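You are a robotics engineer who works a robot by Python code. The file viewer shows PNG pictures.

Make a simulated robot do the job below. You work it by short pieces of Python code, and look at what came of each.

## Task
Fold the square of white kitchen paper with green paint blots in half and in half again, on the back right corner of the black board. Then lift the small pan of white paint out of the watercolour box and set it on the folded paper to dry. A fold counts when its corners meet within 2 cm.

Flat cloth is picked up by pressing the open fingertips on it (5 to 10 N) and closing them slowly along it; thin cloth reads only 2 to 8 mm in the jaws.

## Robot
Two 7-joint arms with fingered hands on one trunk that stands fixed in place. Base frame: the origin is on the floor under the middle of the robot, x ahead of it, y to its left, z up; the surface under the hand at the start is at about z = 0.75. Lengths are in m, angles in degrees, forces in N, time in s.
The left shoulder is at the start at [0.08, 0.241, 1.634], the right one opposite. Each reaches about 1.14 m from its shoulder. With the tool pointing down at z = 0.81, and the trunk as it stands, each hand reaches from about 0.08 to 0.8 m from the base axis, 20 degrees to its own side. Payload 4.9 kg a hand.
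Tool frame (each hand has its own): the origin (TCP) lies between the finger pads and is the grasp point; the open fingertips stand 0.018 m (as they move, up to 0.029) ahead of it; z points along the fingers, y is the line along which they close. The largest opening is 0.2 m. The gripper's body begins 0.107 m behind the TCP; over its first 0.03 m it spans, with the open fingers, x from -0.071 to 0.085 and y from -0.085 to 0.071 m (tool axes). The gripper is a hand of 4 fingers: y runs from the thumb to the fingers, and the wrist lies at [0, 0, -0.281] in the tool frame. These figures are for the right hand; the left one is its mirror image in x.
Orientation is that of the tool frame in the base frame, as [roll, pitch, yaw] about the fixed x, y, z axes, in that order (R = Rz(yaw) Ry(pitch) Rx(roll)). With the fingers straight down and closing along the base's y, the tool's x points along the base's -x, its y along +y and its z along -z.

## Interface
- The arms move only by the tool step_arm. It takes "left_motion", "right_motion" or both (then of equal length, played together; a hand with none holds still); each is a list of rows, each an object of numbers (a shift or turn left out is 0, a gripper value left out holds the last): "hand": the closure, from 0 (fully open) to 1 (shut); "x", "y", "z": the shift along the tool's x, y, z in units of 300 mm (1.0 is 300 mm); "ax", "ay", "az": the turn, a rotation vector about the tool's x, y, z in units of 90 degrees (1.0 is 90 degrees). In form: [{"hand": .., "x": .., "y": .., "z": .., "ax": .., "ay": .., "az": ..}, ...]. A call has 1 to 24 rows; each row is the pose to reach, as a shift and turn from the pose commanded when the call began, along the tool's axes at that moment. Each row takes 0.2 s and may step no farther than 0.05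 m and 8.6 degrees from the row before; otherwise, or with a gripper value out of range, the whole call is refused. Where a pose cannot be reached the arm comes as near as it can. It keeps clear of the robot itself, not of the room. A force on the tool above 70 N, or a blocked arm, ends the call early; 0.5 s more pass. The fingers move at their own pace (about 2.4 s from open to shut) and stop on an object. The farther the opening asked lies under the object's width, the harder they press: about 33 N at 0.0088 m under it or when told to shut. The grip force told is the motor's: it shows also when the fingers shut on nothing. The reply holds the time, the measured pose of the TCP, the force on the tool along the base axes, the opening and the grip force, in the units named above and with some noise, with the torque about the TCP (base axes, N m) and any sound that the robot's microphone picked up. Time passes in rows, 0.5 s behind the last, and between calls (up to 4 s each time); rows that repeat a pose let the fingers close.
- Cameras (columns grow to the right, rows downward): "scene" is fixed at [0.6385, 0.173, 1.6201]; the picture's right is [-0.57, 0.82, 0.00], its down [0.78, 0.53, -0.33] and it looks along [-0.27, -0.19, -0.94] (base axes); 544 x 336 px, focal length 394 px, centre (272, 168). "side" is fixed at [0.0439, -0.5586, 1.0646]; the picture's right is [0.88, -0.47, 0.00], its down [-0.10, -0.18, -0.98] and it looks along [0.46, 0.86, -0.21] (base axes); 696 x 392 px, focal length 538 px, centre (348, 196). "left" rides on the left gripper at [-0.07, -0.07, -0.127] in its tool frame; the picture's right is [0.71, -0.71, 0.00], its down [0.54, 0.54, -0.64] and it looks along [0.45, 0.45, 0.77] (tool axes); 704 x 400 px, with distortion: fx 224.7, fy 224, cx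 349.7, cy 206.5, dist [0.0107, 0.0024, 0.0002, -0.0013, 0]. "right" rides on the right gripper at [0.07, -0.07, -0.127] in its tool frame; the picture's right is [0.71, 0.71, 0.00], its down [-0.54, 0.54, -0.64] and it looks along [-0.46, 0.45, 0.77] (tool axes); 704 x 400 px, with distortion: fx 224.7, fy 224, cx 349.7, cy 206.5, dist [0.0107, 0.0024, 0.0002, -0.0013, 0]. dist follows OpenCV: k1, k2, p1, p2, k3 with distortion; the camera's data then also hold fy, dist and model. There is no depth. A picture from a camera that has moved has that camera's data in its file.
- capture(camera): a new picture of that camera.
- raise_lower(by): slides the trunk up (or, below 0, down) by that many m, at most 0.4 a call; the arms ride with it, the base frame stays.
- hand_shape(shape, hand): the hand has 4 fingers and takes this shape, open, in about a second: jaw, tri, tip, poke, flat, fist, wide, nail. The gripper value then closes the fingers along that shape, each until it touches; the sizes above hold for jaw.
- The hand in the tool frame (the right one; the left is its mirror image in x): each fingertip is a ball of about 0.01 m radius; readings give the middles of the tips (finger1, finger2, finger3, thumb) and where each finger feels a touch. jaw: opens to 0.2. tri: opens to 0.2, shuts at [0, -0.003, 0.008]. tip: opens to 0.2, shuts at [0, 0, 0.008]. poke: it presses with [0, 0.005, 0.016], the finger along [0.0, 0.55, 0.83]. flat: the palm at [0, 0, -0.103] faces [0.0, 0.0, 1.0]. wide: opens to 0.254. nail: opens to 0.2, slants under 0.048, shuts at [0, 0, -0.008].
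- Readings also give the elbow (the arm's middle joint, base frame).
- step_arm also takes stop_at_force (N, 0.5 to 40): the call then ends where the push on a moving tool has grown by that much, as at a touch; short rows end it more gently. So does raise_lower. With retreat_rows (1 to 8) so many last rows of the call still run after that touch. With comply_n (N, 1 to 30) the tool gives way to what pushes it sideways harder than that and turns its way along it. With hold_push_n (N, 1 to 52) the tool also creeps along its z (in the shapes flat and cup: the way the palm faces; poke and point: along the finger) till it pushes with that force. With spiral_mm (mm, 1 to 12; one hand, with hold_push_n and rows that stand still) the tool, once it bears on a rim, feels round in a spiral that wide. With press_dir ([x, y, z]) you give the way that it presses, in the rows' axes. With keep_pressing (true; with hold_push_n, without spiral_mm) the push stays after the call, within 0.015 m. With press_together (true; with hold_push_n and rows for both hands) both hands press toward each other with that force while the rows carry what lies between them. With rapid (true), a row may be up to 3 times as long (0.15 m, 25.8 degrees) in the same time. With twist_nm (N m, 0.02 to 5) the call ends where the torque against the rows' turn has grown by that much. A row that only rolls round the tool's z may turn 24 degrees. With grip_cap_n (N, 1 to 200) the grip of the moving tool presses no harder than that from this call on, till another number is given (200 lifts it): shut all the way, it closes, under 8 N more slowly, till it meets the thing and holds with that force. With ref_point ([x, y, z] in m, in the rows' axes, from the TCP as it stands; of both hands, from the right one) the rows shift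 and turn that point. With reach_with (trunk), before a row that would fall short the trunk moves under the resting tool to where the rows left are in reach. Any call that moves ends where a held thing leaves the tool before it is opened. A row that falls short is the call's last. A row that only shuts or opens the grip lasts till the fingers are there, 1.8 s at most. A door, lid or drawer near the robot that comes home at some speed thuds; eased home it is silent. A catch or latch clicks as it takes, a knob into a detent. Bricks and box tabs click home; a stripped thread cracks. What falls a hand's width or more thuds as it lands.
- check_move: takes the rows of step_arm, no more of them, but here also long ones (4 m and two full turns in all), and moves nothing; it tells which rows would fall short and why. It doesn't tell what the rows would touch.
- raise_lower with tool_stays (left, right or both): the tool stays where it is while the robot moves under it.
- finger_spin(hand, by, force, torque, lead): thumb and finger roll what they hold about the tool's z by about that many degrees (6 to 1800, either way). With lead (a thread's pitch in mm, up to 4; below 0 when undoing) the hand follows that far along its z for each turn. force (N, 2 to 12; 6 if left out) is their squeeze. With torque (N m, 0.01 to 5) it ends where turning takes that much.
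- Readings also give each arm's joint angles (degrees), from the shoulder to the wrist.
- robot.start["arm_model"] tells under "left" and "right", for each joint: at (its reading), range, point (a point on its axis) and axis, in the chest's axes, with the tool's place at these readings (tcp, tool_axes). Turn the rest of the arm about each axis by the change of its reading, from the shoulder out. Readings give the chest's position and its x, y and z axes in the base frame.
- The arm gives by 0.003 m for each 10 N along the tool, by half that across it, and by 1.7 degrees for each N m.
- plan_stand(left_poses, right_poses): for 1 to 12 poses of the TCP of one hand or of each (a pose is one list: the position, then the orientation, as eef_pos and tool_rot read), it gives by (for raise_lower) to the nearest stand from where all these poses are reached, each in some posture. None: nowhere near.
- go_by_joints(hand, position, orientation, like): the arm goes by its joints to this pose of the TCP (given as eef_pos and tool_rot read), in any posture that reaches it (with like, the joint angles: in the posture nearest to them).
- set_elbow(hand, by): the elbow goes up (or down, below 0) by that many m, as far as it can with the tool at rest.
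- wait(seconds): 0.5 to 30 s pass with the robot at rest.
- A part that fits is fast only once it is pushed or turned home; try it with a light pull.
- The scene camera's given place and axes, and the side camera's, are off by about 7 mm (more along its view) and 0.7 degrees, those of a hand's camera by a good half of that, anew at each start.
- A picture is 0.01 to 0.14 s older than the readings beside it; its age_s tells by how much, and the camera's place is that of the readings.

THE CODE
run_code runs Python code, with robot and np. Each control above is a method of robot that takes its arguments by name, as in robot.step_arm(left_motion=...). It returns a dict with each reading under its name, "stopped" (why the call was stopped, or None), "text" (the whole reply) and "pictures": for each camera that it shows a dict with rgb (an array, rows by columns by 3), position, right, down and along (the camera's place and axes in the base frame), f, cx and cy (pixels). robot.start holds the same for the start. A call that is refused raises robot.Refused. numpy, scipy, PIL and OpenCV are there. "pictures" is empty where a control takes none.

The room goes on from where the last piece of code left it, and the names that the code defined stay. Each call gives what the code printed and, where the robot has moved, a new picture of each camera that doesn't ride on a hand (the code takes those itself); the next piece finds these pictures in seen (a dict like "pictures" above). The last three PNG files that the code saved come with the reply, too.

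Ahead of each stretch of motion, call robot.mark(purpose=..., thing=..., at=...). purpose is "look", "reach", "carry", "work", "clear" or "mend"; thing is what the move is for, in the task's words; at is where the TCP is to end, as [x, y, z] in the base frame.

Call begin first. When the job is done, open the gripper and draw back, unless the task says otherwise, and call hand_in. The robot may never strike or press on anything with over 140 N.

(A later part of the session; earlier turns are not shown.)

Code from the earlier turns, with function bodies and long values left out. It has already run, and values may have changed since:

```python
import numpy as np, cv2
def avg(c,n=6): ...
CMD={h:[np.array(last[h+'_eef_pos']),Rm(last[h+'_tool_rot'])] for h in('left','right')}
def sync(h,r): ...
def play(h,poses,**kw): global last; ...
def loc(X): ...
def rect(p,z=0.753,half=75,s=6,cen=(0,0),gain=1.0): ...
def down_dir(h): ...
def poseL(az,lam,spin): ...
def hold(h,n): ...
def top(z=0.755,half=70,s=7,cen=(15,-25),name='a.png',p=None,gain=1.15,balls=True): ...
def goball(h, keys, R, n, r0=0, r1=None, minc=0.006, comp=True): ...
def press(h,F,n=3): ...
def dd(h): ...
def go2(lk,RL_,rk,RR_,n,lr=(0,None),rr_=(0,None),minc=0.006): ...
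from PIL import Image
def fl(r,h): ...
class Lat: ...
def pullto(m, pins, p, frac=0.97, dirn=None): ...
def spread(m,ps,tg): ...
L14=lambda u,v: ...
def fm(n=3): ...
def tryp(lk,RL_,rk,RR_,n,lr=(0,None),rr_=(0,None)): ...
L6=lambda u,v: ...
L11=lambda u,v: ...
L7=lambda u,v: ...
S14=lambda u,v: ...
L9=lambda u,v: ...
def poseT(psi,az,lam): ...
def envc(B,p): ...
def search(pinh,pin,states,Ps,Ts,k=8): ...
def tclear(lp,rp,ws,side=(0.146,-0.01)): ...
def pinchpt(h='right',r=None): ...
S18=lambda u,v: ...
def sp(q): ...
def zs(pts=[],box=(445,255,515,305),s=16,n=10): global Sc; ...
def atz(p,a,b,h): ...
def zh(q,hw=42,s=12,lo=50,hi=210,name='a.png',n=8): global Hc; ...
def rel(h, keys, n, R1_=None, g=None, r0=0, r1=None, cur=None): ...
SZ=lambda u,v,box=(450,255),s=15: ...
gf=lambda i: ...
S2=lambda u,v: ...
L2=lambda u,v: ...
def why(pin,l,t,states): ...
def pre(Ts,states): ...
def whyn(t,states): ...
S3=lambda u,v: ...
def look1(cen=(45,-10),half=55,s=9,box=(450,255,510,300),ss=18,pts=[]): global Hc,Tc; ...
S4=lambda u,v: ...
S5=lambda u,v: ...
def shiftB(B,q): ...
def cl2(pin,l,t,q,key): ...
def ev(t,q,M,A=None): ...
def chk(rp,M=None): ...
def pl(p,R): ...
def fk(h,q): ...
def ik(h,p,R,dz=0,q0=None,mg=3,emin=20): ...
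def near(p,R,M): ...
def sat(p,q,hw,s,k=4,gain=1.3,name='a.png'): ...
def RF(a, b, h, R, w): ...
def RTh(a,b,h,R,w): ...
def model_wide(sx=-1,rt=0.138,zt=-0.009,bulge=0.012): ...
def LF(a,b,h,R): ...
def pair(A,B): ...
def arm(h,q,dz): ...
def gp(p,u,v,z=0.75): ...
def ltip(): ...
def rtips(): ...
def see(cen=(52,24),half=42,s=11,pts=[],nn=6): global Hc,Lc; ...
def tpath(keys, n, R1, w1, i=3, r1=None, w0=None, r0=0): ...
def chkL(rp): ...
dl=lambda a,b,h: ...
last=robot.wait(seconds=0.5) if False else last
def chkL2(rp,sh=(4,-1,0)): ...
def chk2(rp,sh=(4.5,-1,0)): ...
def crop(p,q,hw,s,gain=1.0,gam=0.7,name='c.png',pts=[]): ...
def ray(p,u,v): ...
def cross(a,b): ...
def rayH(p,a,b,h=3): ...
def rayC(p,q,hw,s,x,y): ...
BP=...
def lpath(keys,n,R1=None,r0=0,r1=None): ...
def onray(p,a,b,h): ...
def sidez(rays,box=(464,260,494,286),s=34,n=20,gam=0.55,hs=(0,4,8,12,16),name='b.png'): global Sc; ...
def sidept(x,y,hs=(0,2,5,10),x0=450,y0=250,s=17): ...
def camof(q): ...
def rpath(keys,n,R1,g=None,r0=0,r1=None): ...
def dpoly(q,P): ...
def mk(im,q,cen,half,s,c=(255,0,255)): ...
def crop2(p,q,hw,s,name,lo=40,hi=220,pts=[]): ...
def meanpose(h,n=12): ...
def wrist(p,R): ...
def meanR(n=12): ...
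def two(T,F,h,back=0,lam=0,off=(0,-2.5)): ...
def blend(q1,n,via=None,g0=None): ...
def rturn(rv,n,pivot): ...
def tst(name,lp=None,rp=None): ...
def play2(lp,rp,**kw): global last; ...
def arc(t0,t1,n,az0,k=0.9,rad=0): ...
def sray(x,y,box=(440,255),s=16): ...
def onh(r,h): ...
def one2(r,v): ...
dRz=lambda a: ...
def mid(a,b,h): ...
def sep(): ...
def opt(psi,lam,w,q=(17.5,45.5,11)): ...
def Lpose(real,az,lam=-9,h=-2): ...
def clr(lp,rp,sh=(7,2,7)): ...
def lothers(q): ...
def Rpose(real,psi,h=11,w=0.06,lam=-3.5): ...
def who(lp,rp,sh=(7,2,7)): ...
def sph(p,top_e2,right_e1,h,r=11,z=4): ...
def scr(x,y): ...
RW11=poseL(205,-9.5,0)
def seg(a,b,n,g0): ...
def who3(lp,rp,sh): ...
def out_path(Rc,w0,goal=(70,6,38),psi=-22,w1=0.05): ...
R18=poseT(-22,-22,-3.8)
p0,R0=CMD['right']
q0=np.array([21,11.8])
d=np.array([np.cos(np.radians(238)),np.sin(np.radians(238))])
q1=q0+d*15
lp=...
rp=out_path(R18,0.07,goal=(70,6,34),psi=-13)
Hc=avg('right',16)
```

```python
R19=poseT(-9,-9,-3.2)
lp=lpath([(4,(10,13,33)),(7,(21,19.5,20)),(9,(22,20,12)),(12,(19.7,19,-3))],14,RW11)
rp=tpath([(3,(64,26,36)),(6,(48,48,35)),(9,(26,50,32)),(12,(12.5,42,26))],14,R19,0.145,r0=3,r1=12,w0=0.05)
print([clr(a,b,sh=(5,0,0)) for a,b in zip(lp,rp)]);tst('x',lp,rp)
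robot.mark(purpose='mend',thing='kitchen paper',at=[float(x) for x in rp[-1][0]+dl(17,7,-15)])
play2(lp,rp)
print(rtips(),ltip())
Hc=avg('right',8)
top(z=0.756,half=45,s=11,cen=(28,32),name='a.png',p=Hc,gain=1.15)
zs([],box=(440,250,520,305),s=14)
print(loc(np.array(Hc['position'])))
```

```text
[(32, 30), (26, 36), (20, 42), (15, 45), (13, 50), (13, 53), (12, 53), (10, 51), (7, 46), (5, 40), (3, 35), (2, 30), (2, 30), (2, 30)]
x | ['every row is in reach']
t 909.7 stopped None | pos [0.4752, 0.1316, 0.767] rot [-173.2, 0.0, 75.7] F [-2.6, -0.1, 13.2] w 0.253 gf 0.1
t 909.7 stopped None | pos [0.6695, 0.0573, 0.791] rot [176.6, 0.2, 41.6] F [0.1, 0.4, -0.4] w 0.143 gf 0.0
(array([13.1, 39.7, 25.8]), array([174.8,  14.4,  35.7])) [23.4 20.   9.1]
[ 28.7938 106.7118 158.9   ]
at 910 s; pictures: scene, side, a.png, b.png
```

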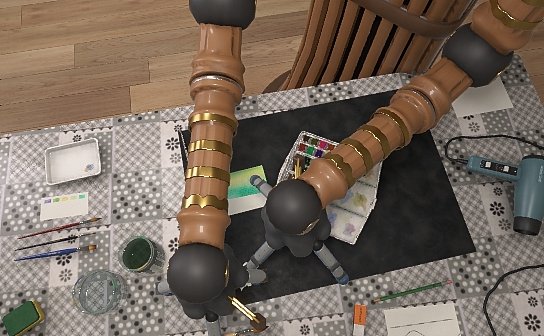

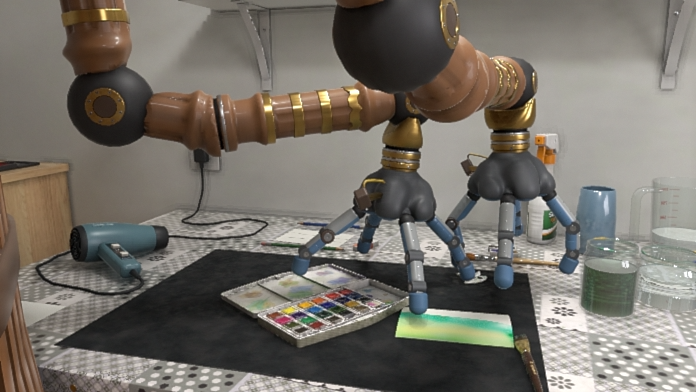

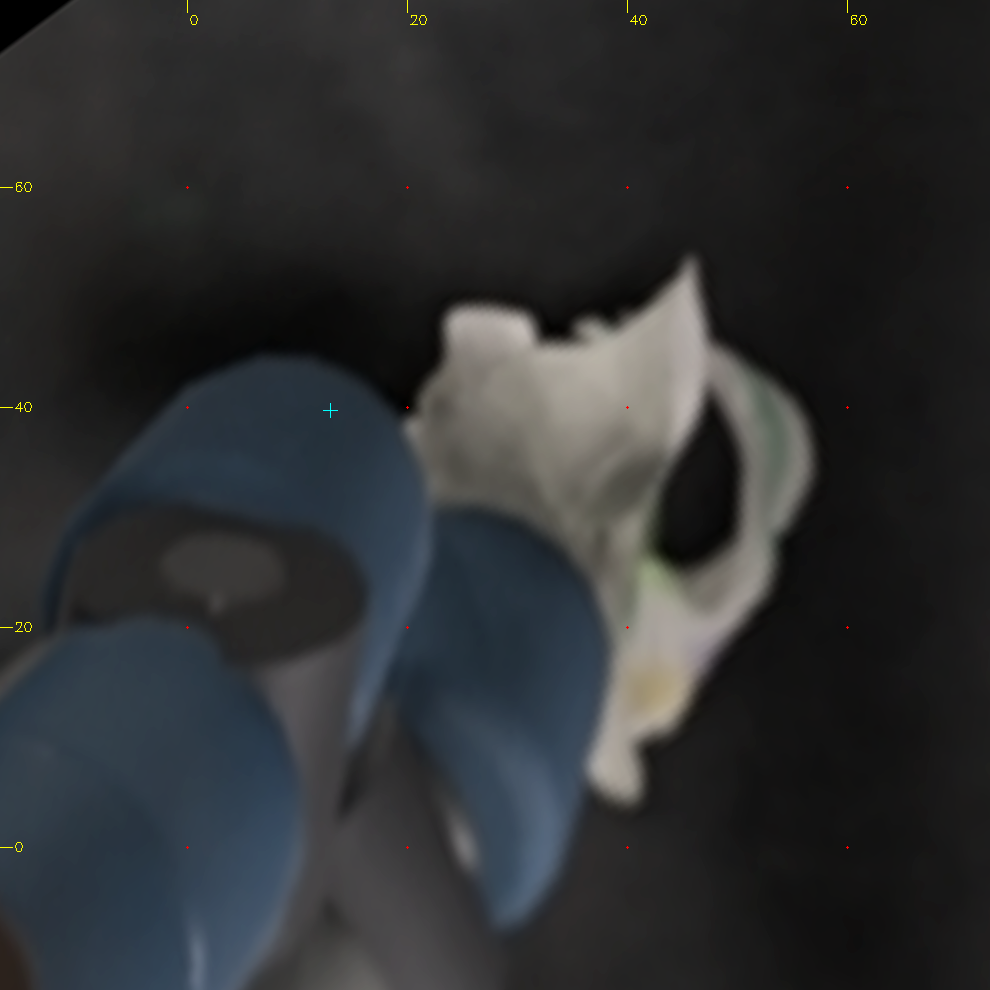

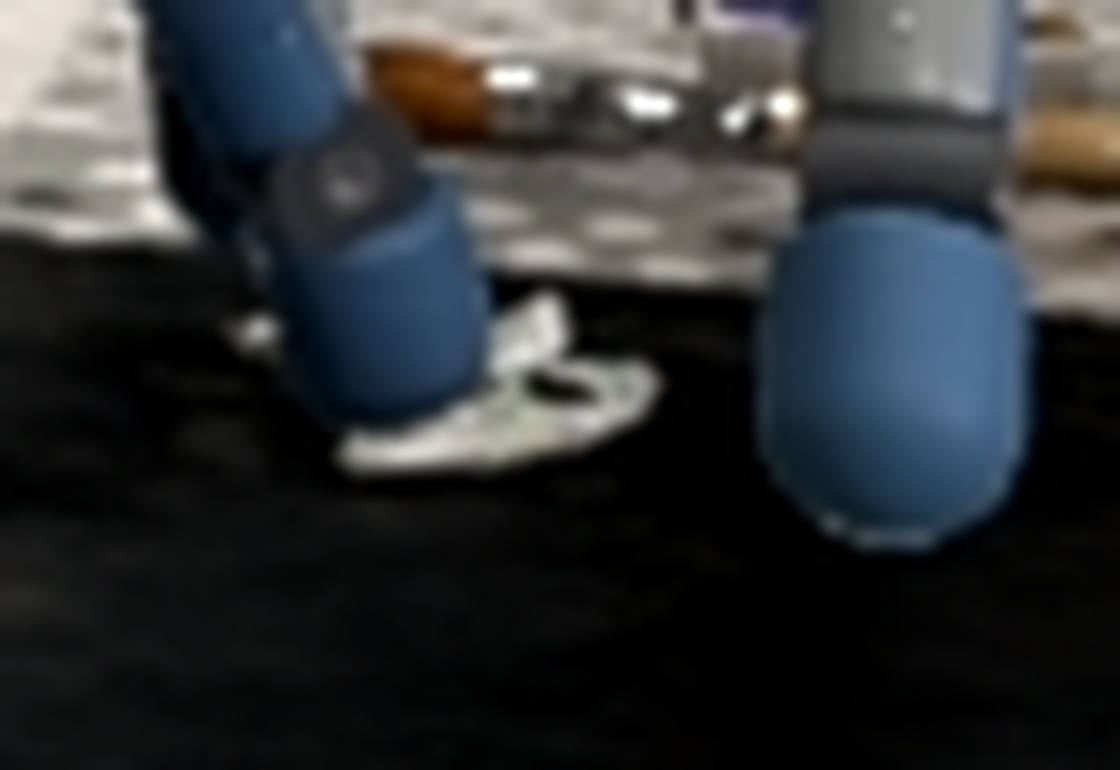

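```python
p0,R0=CMD['right']
rp=[(p0+dl(*q),R0,None) for q in [(0.3,2,-3),(0.8,3.8,-7),(1.2,4.2,-11),(1.5,4.2,-14),(1.7,4.2,-15)]]
play('right',rp)
play('right',hold('right',3),hold_push_n=5,press_dir=down_dir('right'),keep_pressing=True)
print(rtips())
p0,R0=CMD['right']
rp=[(p0+dl(*q,0),R0,None) for q in [(2,0.5),(4.5,1.2),(7,2),(9.5,2.8),(12,3.8),(14.5,5),(17,6.2),(19,7.2),(19,7.2),(19,7.2)]]
play('right',rp,hold_push_n=6,press_dir=down_dir('right'),keep_pressing=True)
print(rtips(),ltip(),last['left_ft_force'])
Hc=avg('right',8)
top(z=0.756,half=45,s=11,cen=(28,32),name='a.png',p=Hc,gain=1.25)
zs([],box=(440,250,520,305),s=14)
print(loc(np.array(Hc['position'])))
```

```text
t 911.0 stopped None | pos [0.6737, 0.0592, 0.7756] rot [176.6, 0.2, 41.6] F [0.5, -0.7, 0.5] w 0.143 gf 0.0
t 912.1 stopped None | pos [0.673, 0.0582, 0.7731] rot [177.3, 0.3, 41.7] F [-0.8, -0.4, 4.9] w 0.1448 gf 0.2
(array([15. , 42.5,  8.9]), array([176.9,  17.5,  16.8]))
t 914.9 stopped None | pos [0.6916, 0.0527, 0.7733] rot [177.7, 0.2, 41.8] F [-2.2, -0.4, 5.1] w 0.1447 gf 0.1
(array([32.8, 49.9,  9.7]), array([194.8,  25.1,  16.5])) [22.8 20.6  9.4] [-0.2, 0.9, 12.8]
[ 52.1951 118.3853 144.5   ]
at 916 s; pictures: scene, side, a.png, b.png
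```

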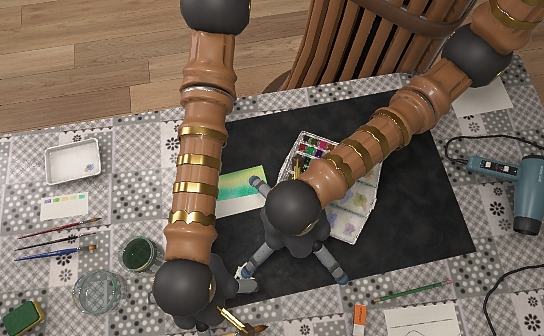

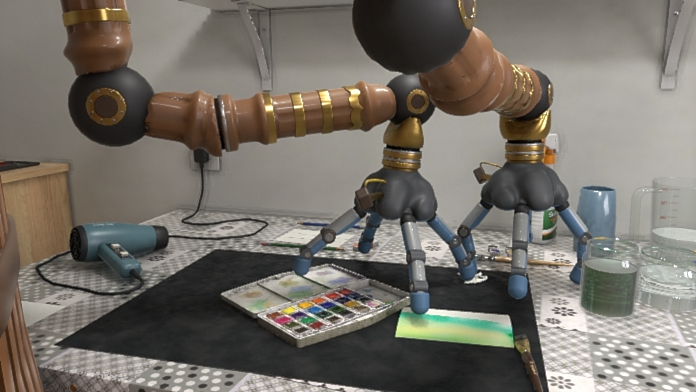

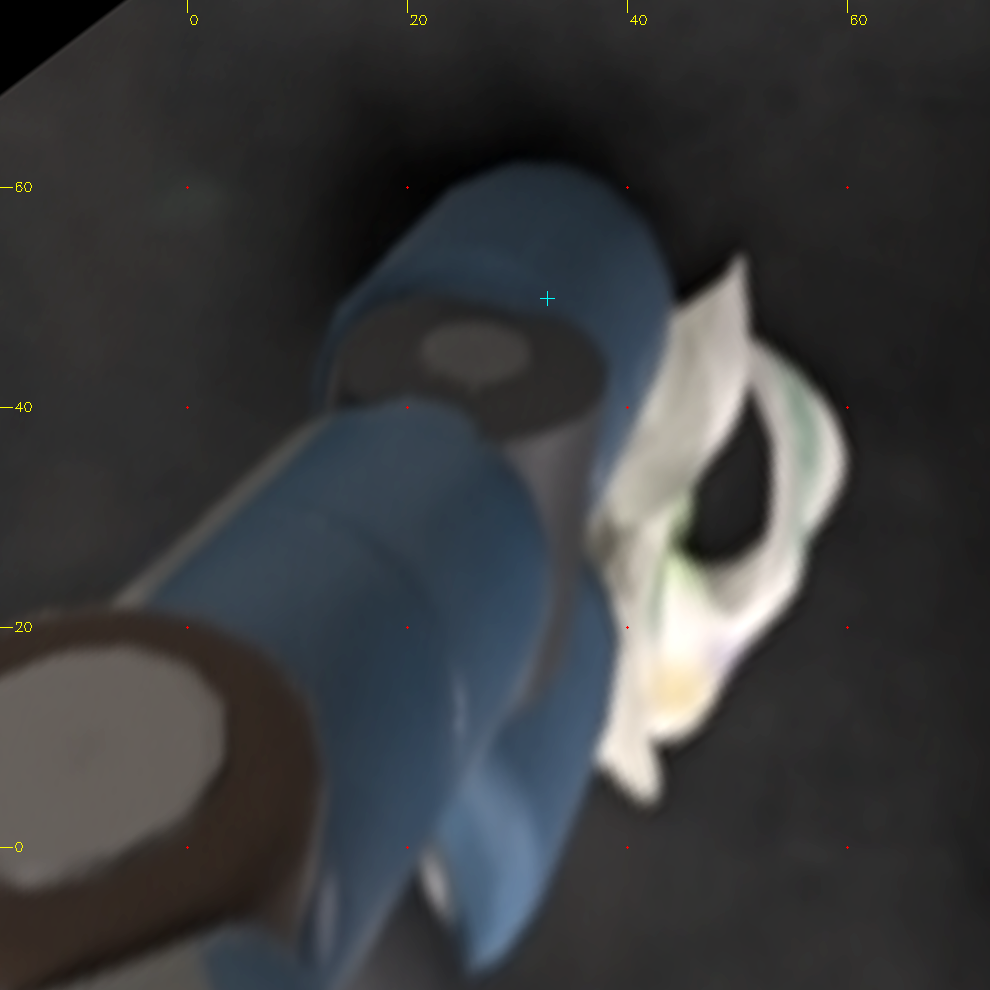

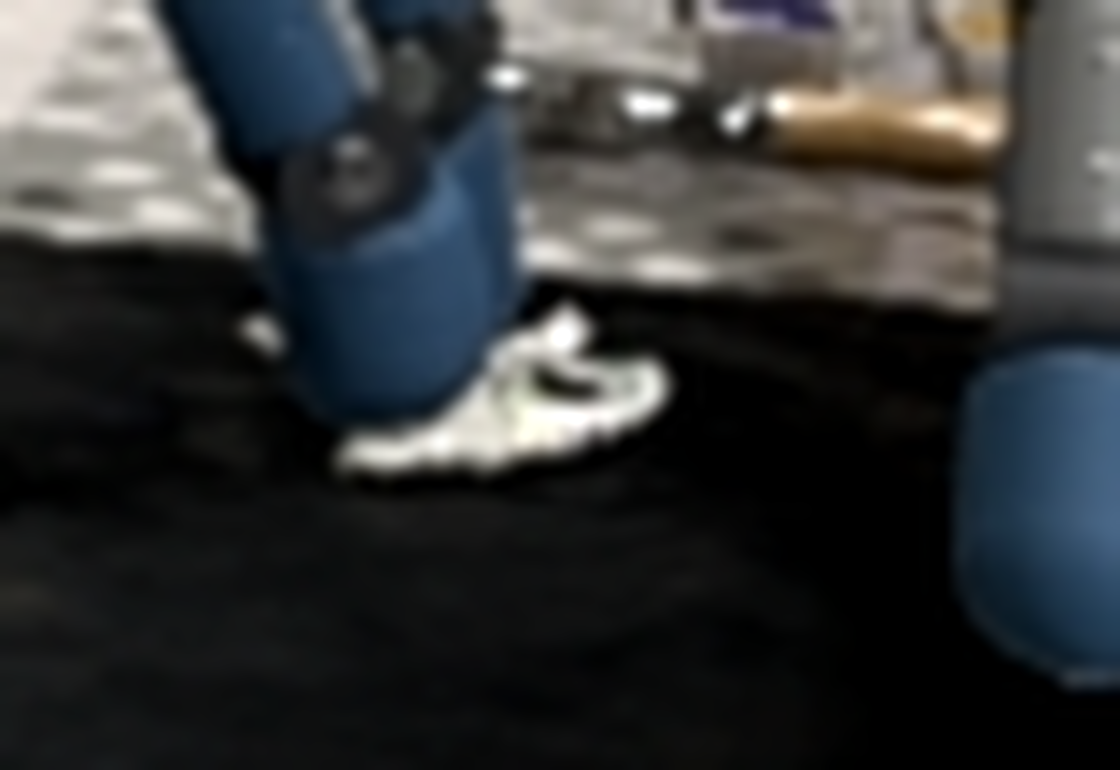

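```python
p0,R0=CMD['right']
rp=[(p0+dl(*q,0),R0,None) for q in [(0,0),(0,0),(0.7,0.5),(1.4,1),(2,1.4),(2,1.4),(2,1.4)]]
play('right',rp,hold_push_n=13,press_dir=down_dir('right'),keep_pressing=True)
p0,R0=CMD['right']
rp=[(p0+dl(*q),R19,None) for q in [(0,-0.5,3),(0,-1,6),(0,-1,10),(0,-1,15),(-1,-1,21),(-7,-1,26),(-16,-2,27),(-24,-4,26),(-24,-4,26)]]
robot.mark(purpose='clear',thing='kitchen paper',at=[float(x) for x in rp[-1][0]])
play('right',rp);sync('right',last)
print(rtips(),ltip())
Hc=avg('right',10)
top(z=0.756,half=45,s=11,cen=(28,32),name='a.png',p=Hc,gain=1.15)
zs([],box=(440,250,520,305),s=14)
print(loc(np.array(Hc['position'])))
```

```text
t 917.6 stopped None | pos [0.6954, 0.0536, 0.7708] rot [178.7, 0.2, 42.3] F [-3.2, -1.4, 13.5] w 0.1448 gf 0.0
t 919.8 stopped None | pos [0.6737, 0.0659, 0.7912] rot [175.2, 0.1, 41.4] F [-0.6, 0.4, -0.4] w 0.1437 gf 0.1
(array([11.6, 49.7, 24.8]), array([172.6,  23.4,  37.9])) [23.1 22.5  8.8]
[ 25.8956 116.877  159.2   ]
at 920 s; pictures: scene, side, a.png, b.png
```

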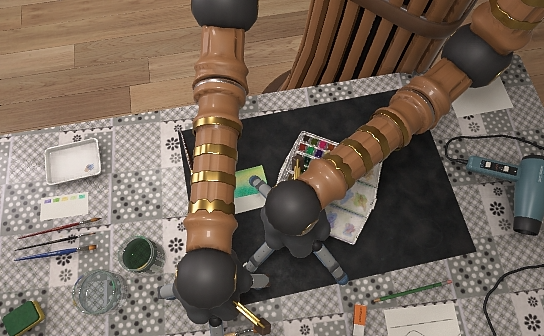

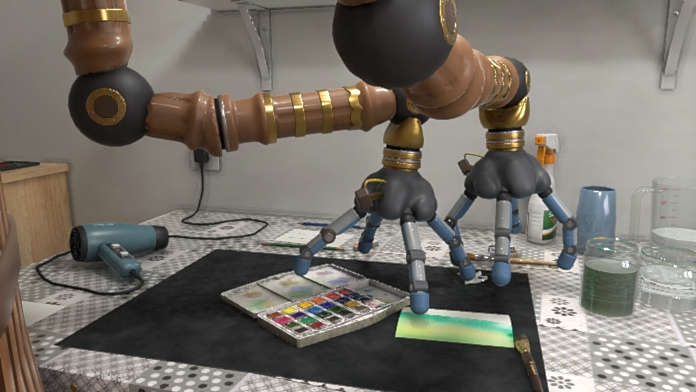

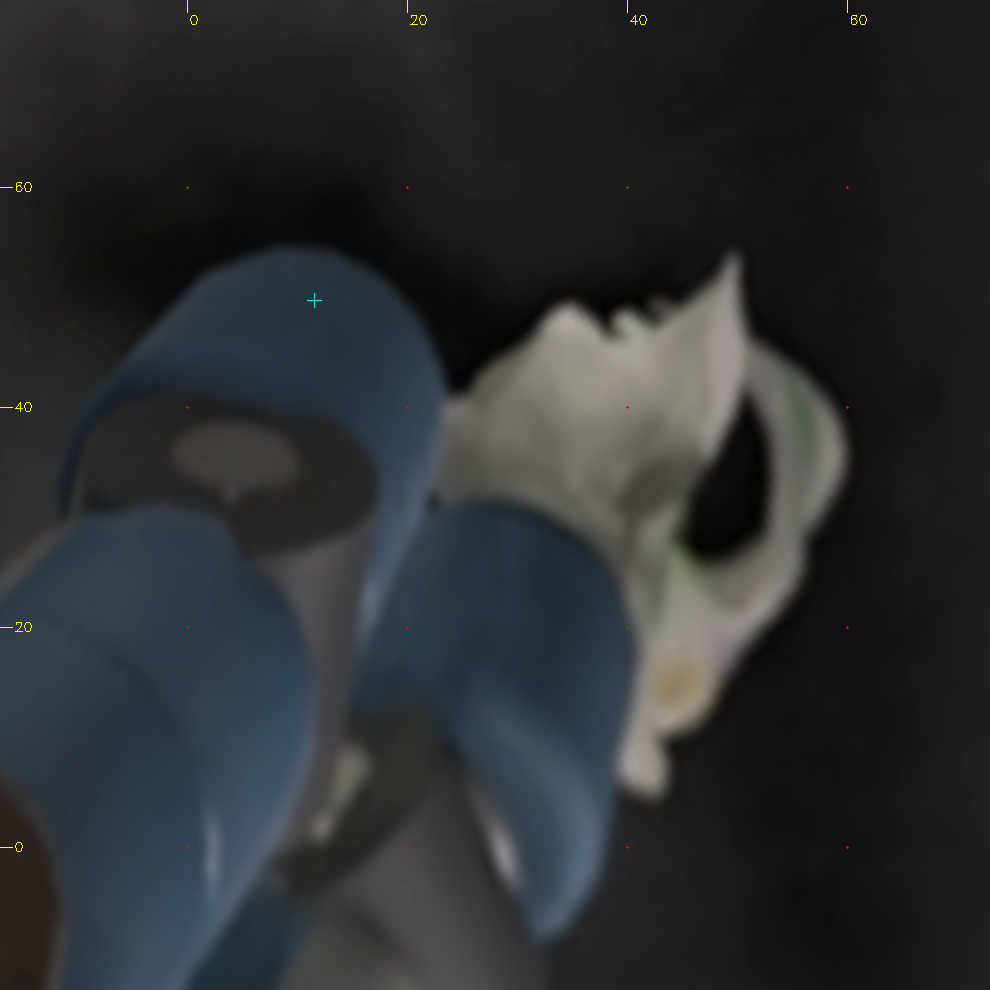

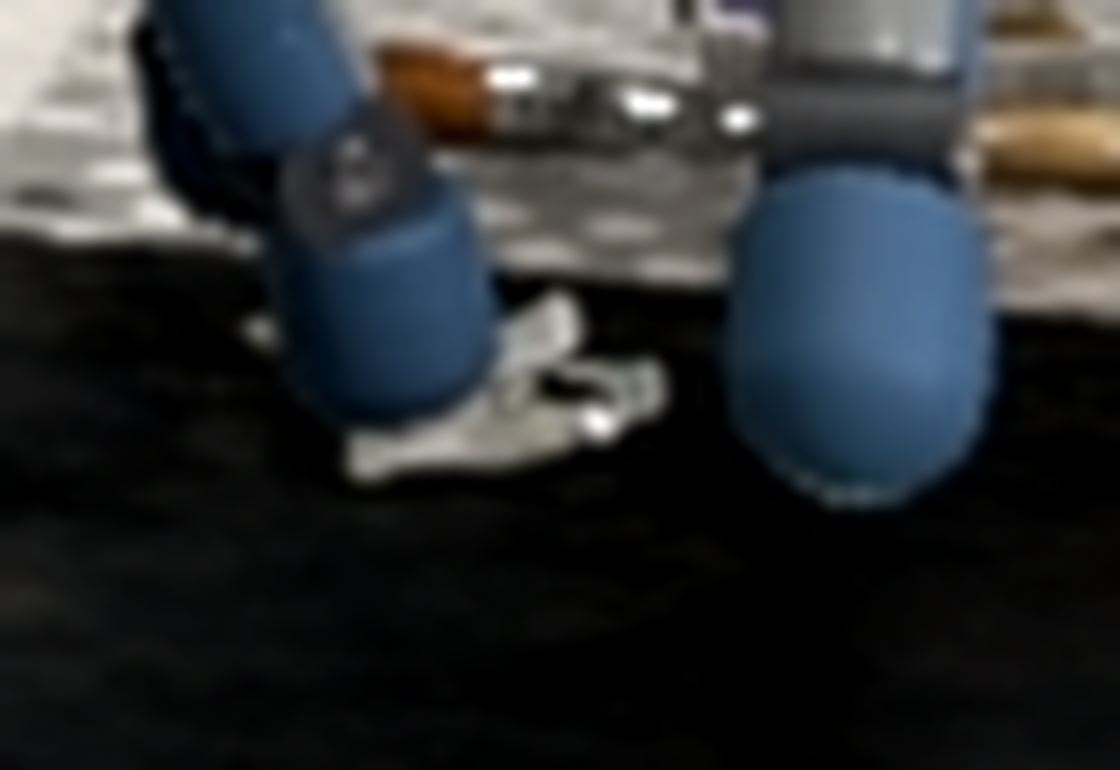

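```python
for psi in (-38,-45,-52):
    for w in (0.07,0.1):
        b=Rpose((46,17),psi,w=w,lam=-3.5)
        print(psi,w,[clr(Lpose(q,az,lam=-9.5),b) for q,az in (((25,6),197),((25,6),205),((12,0),205))],wrist(*b[:2]))
for q,az in (((25,6),200),((12,0),200),((12,0),205)):
    lp=Lpose(q,az,lam=-9.5,h=8);print(wrist(*lp[:2]),[(x.tolist(),round(dpoly(x,BP))) for x in lothers(lp)][0])
tst('x',[Lpose((25,6),202,lam=-9.5,h=8)],[Rpose((46,17),-45,w=0.09,lam=-3.5)])
```

```text
-38 0.07 [(0, 34), (1, 34), (13, 34)] [ 67.  -2. 302.]
-38 0.1 [(0, 14), (1, 14), (13, 14)] [ 79. -11. 303.]
-45 0.07 [(1, 42), (2, 42), (15, 42)] [ 65.  -4. 302.]
-45 0.1 [(1, 26), (2, 26), (15, 26)] [ 75. -15. 303.]
-52 0.07 [(2, 53), (2, 53), (16, 53)] [ 62.  -6. 302.]
-52 0.1 [(2, 40), (2, 40), (16, 40)] [ 72. -18. 303.]
[-66. -29. 299.] ([-62.0, -174.0, 31.0], 43)
[-79. -35. 299.] ([-75.0, -180.0, 31.0], 37)
[-76. -43. 299.] ([-59.0, -187.0, 31.0], 54)
x | ['every row is in reach']
at 920 s; pictures: scene, side
```

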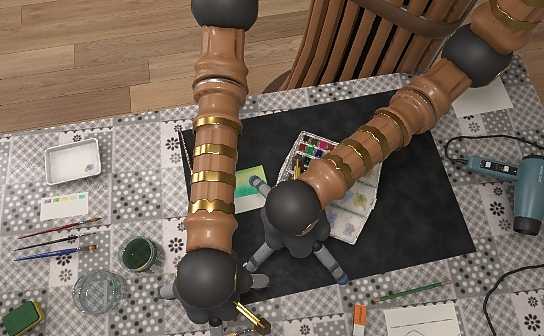

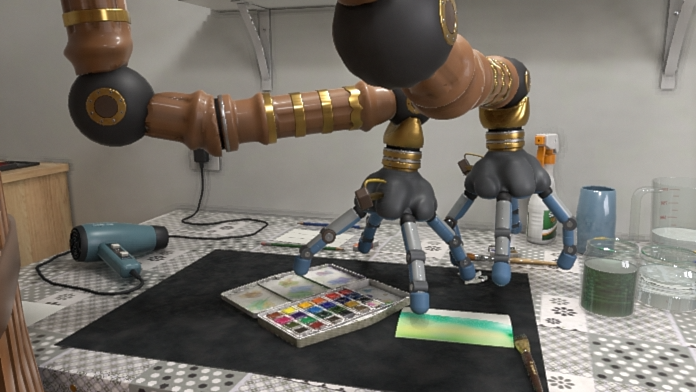

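```python
R20=poseT(-45,-45,-3.8)
lp=lpath([(2,(20,19.5,4)),(4,(21,20,12)),(6,(20.5,19,25)),(10,(12,-8,30))],11,RW11)
rp=tpath([(3,(22,55,33)),(7,(52,58,35)),(10,(72,52,34))],11,poseT(-30,-30,-3.5),0.075,r0=0,r1=8,w0=0.145)
print([clr(a,b,sh=(5,0,0)) for a,b in zip(lp,rp)]);tst('x',lp,rp)
robot.mark(purpose='reach',thing='kitchen paper',at=[float(x) for x in Rpose((46,17),-45,w=0.075)[0]])
play2(lp,rp)
print(rtips(),ltip())
Hc=avg('right',12);HB8=Hc
top(z=0.756,half=45,s=11,cen=(30,28),name='a.png',p=Hc,gain=1.15)
zs([],box=(440,250,520,305),s=14)
S=avg('scene',12)
im=rect(S,0.756,45,10,(30,28),1.0);Image.fromarray(im).save('c.png')
print(loc(np.array(Hc['position'])))
```

```text
[(10, 37), (11, 37), (12, 38), (14, 39), (18, 39), (22, 39), (28, 38), (37, 36), (47, 31), (49, 25), (49, 25)]
x | ['every row is in reach']
t 922.5 stopped None | pos [0.451, 0.1168, 0.7948] rot [-169.9, 0.0, 75.7] F [-0.5, 0.4, 0.3] w 0.2529 gf 0.1
t 922.5 stopped None | pos [0.6838, 0.0478, 0.7956] rot [176.2, -0.3, 20.6] F [0.2, 0.5, 0.5] w 0.074 gf 0.1
(array([70.9, 52. , 32.8]), array([151.8,   5.7,  39. ])) [11.5 -6.6 27.8]
[ 80.0875 126.6281 165.5   ]
at 922 s; pictures: scene, side, a.png, b.png, c.png
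```

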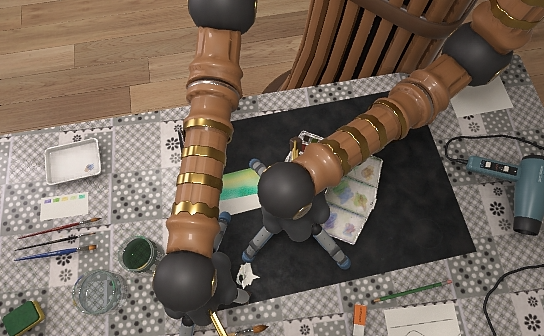

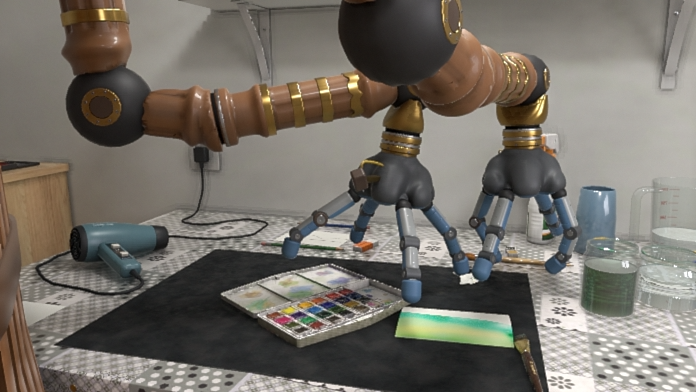

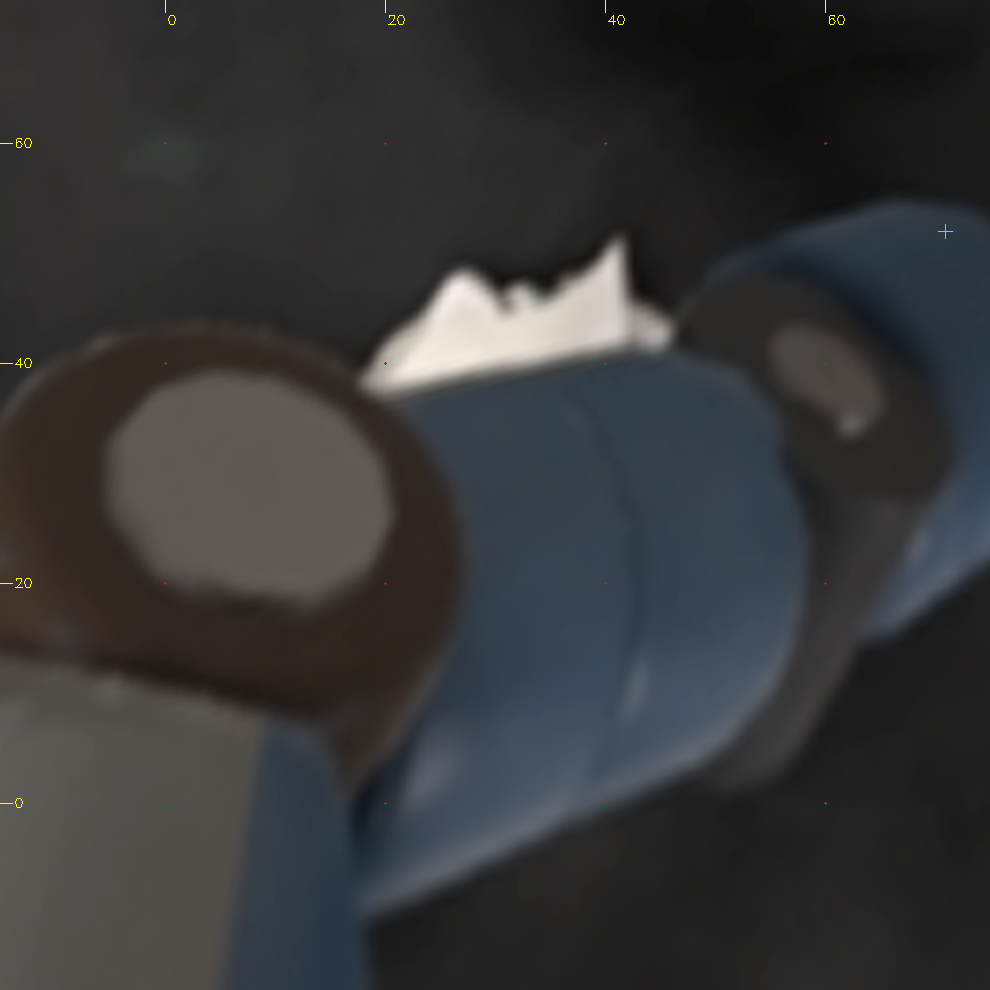

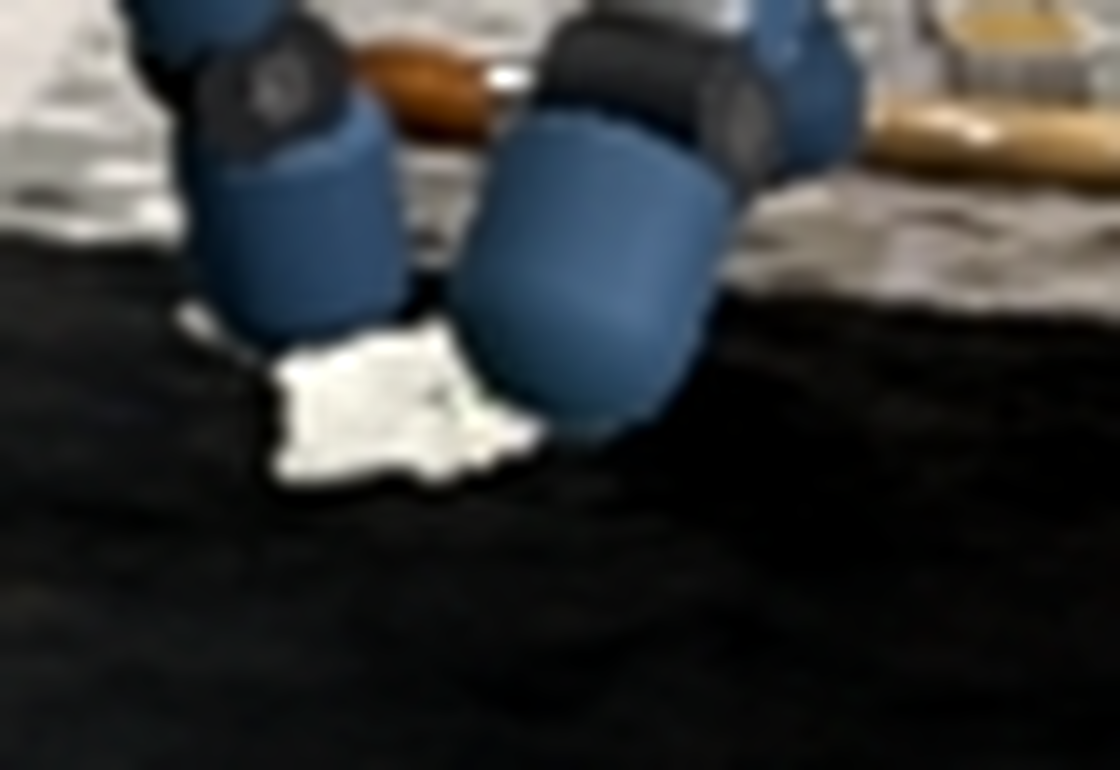

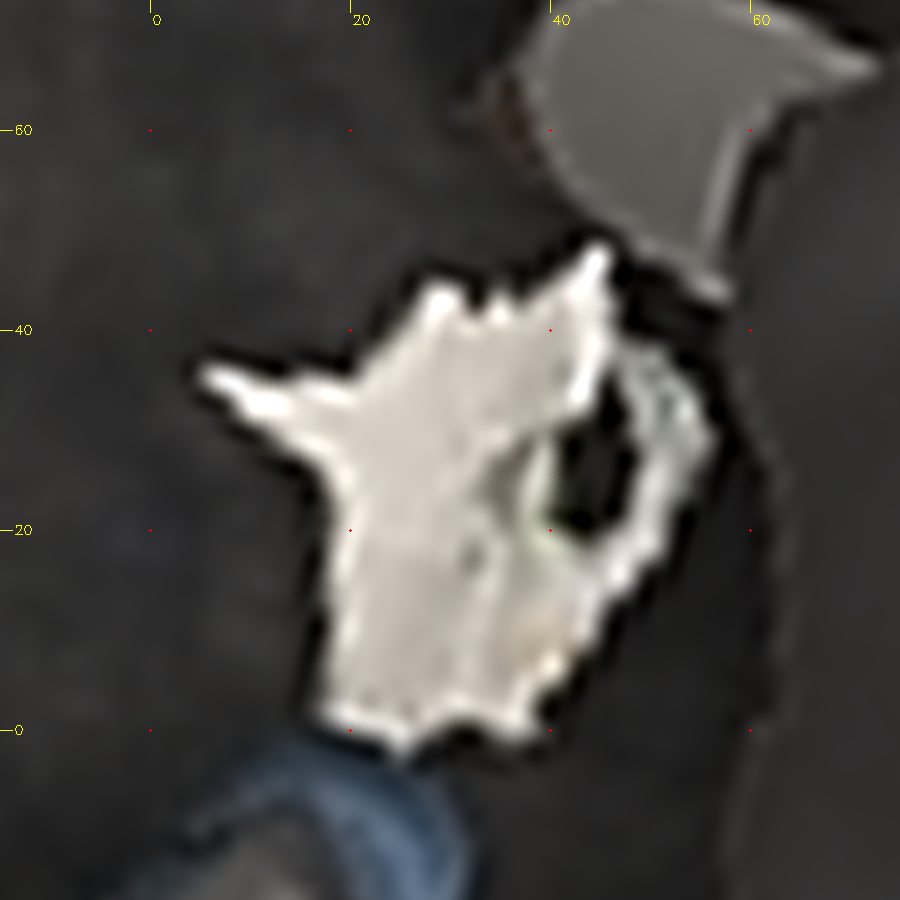

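```python
RW14=poseL(203,-9.5,0)
lp=lpath([(3,(13.5,3,21)),(5,(14.3,6,12)),(8,(12,5,-3))],11,RW14,r1=4)
rp=tpath([(4,(62,32,33)),(8,(47,17,28)),(10,(42.5,14,22))],11,R20,0.075,r0=0,r1=8,w0=0.075)
print([clr(a,b,sh=(5,0,0)) for a,b in zip(lp,rp)]);tst('x',lp,rp)
robot.mark(purpose='work',thing='kitchen paper',at=[float(x) for x in rp[-1][0]+dl(0,0,-11)])
play2(lp,rp)
print(rtips(),ltip())
Hc=avg('right',8)
top(z=0.756,half=45,s=11,cen=(30,28),name='a.png',p=Hc,gain=1.15)
zs([],box=(440,250,520,305),s=14)
print(loc(np.array(Hc['position'])))
```

```text
[(49, 20), (41, 17), (35, 17), (29, 19), (24, 22), (19, 26), (16, 32), (15, 37), (11, 39), (7, 41), (7, 41)]
x | ['every row is in reach']
t 924.9 stopped None | pos [0.4627, 0.1314, 0.7679] rot [-173.5, -0.2, 73.7] F [-2.6, 1.2, 14.7] w 0.2534 gf 0.0
t 924.9 stopped None | pos [0.6249, 0.0335, 0.7846] rot [176.2, -0.1, 5.7] F [0.0, 1.0, 0.5] w 0.074 gf 0.0
(array([41.7, 13.2, 21.8]), array([108.4, -53.5,  28.1])) [13.9  8.   9.5]
[ 70.9393  84.6175 154.1   ]
at 925 s; pictures: scene, side, a.png, b.png
```

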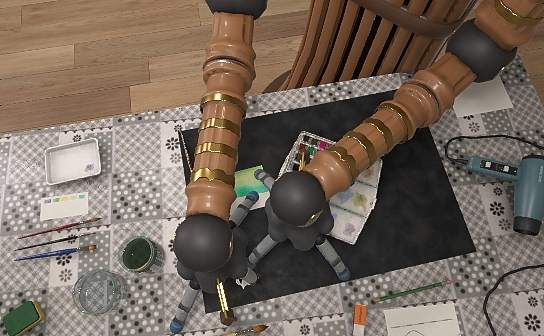

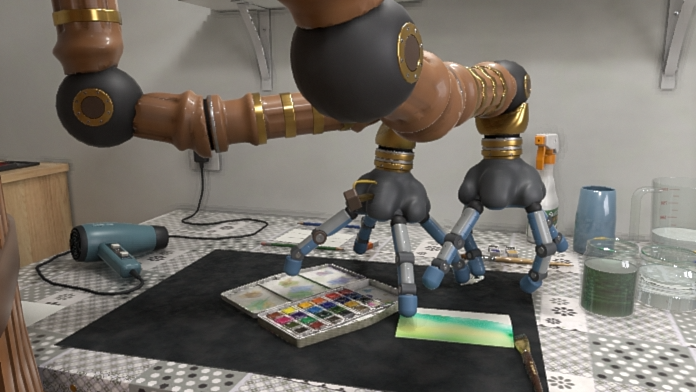

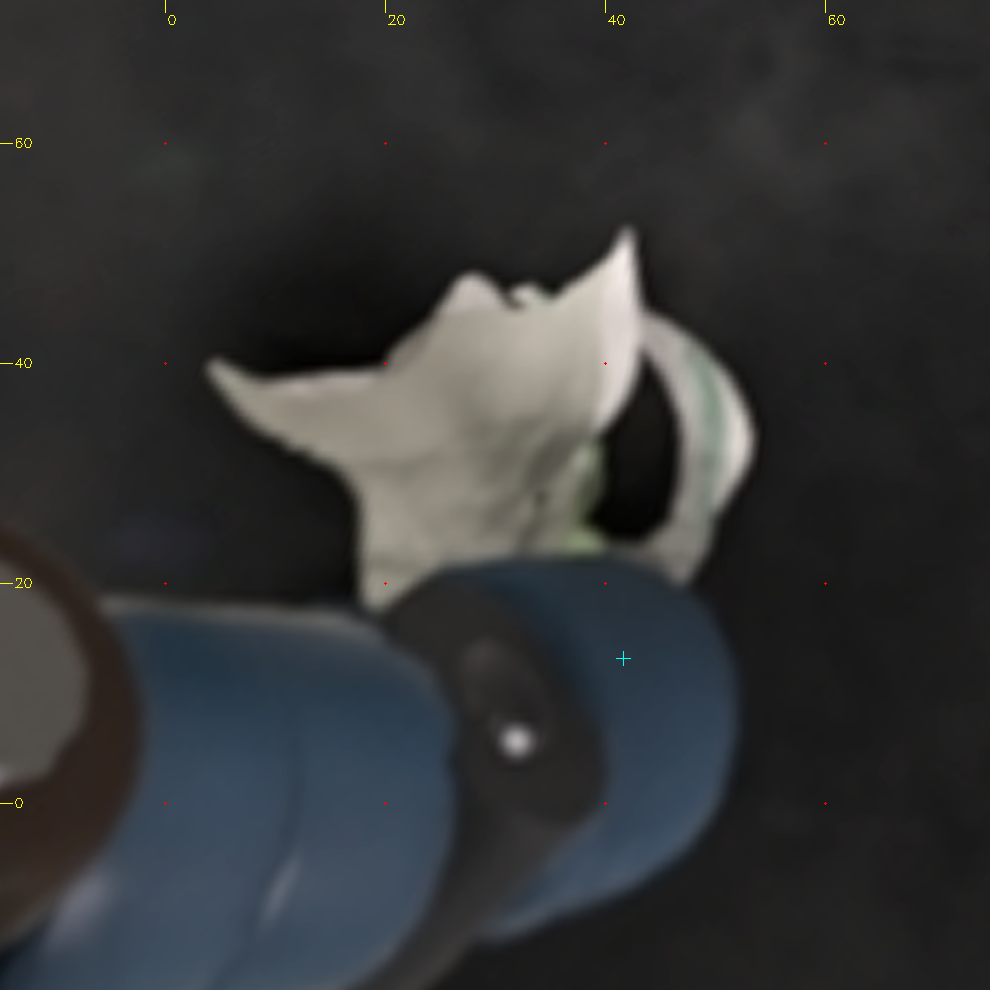

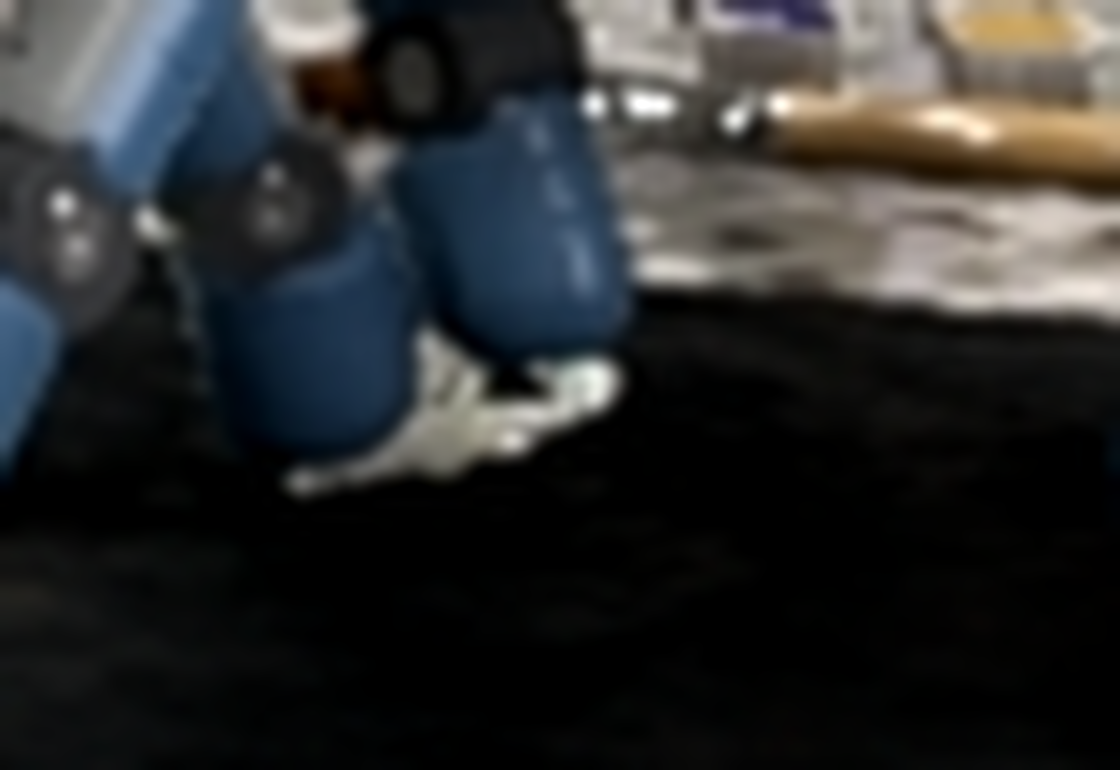

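```python
p0,R0=CMD['right']
rp=[(p0+dl(*q),R0,None) for q in [(-0.8,0.2,-3),(-1.6,0.3,-6),(-2,0.3,-9),(-2,0.3,-10.5),(-2,0.3,-10.5)]]
play('right',rp)
play('right',hold('right',6),hold_push_n=16,press_dir=down_dir('right'),keep_pressing=True)
print(rtips(),ltip())
q0=np.array([12,5.]);d=np.array([np.cos(np.radians(195)),np.sin(np.radians(195))])
lp=lpath([(2,(*(q0+d*2),-4.5)),(7,(*(q0+d*11),-5))],9,RW14)
play('left',lp)
print(rtips(),ltip(),last['right_ft_force'])
Hc=avg('right',8)
top(z=0.756,half=45,s=11,cen=(30,28),name='a.png',p=Hc,gain=1.15)
zs([],box=(440,250,520,305),s=14)
```

```text
t 926.4 stopped None | pos [0.625, 0.034, 0.7757] rot [176.2, -0.1, 5.6] F [-0.2, 0.5, 1.0] w 0.0742 gf 0.0
t 928.3 stopped None | pos [0.626, 0.0356, 0.7733] rot [177.5, -0.2, 5.7] F [-2.9, -0.9, 17.4] w 0.0739 gf 0.0
(array([43.4, 14.5, 11.2]), array([107.9, -51.1,  15.7])) [16.8  6.8  9. ]
t 930.7 stopped None | pos [0.4558, 0.1339, 0.7659] rot [-173.1, -0.1, 73.8] F [4.9, 0.4, 10.1] w 0.2535 gf 0.1
(array([40.4, 14.4, 10.7]), array([108. , -52.6,  16.2])) [7.1 5.4 6.2] [-2.4, -2.9, 15.1]
at 931 s; pictures: scene, side, a.png, b.png
```

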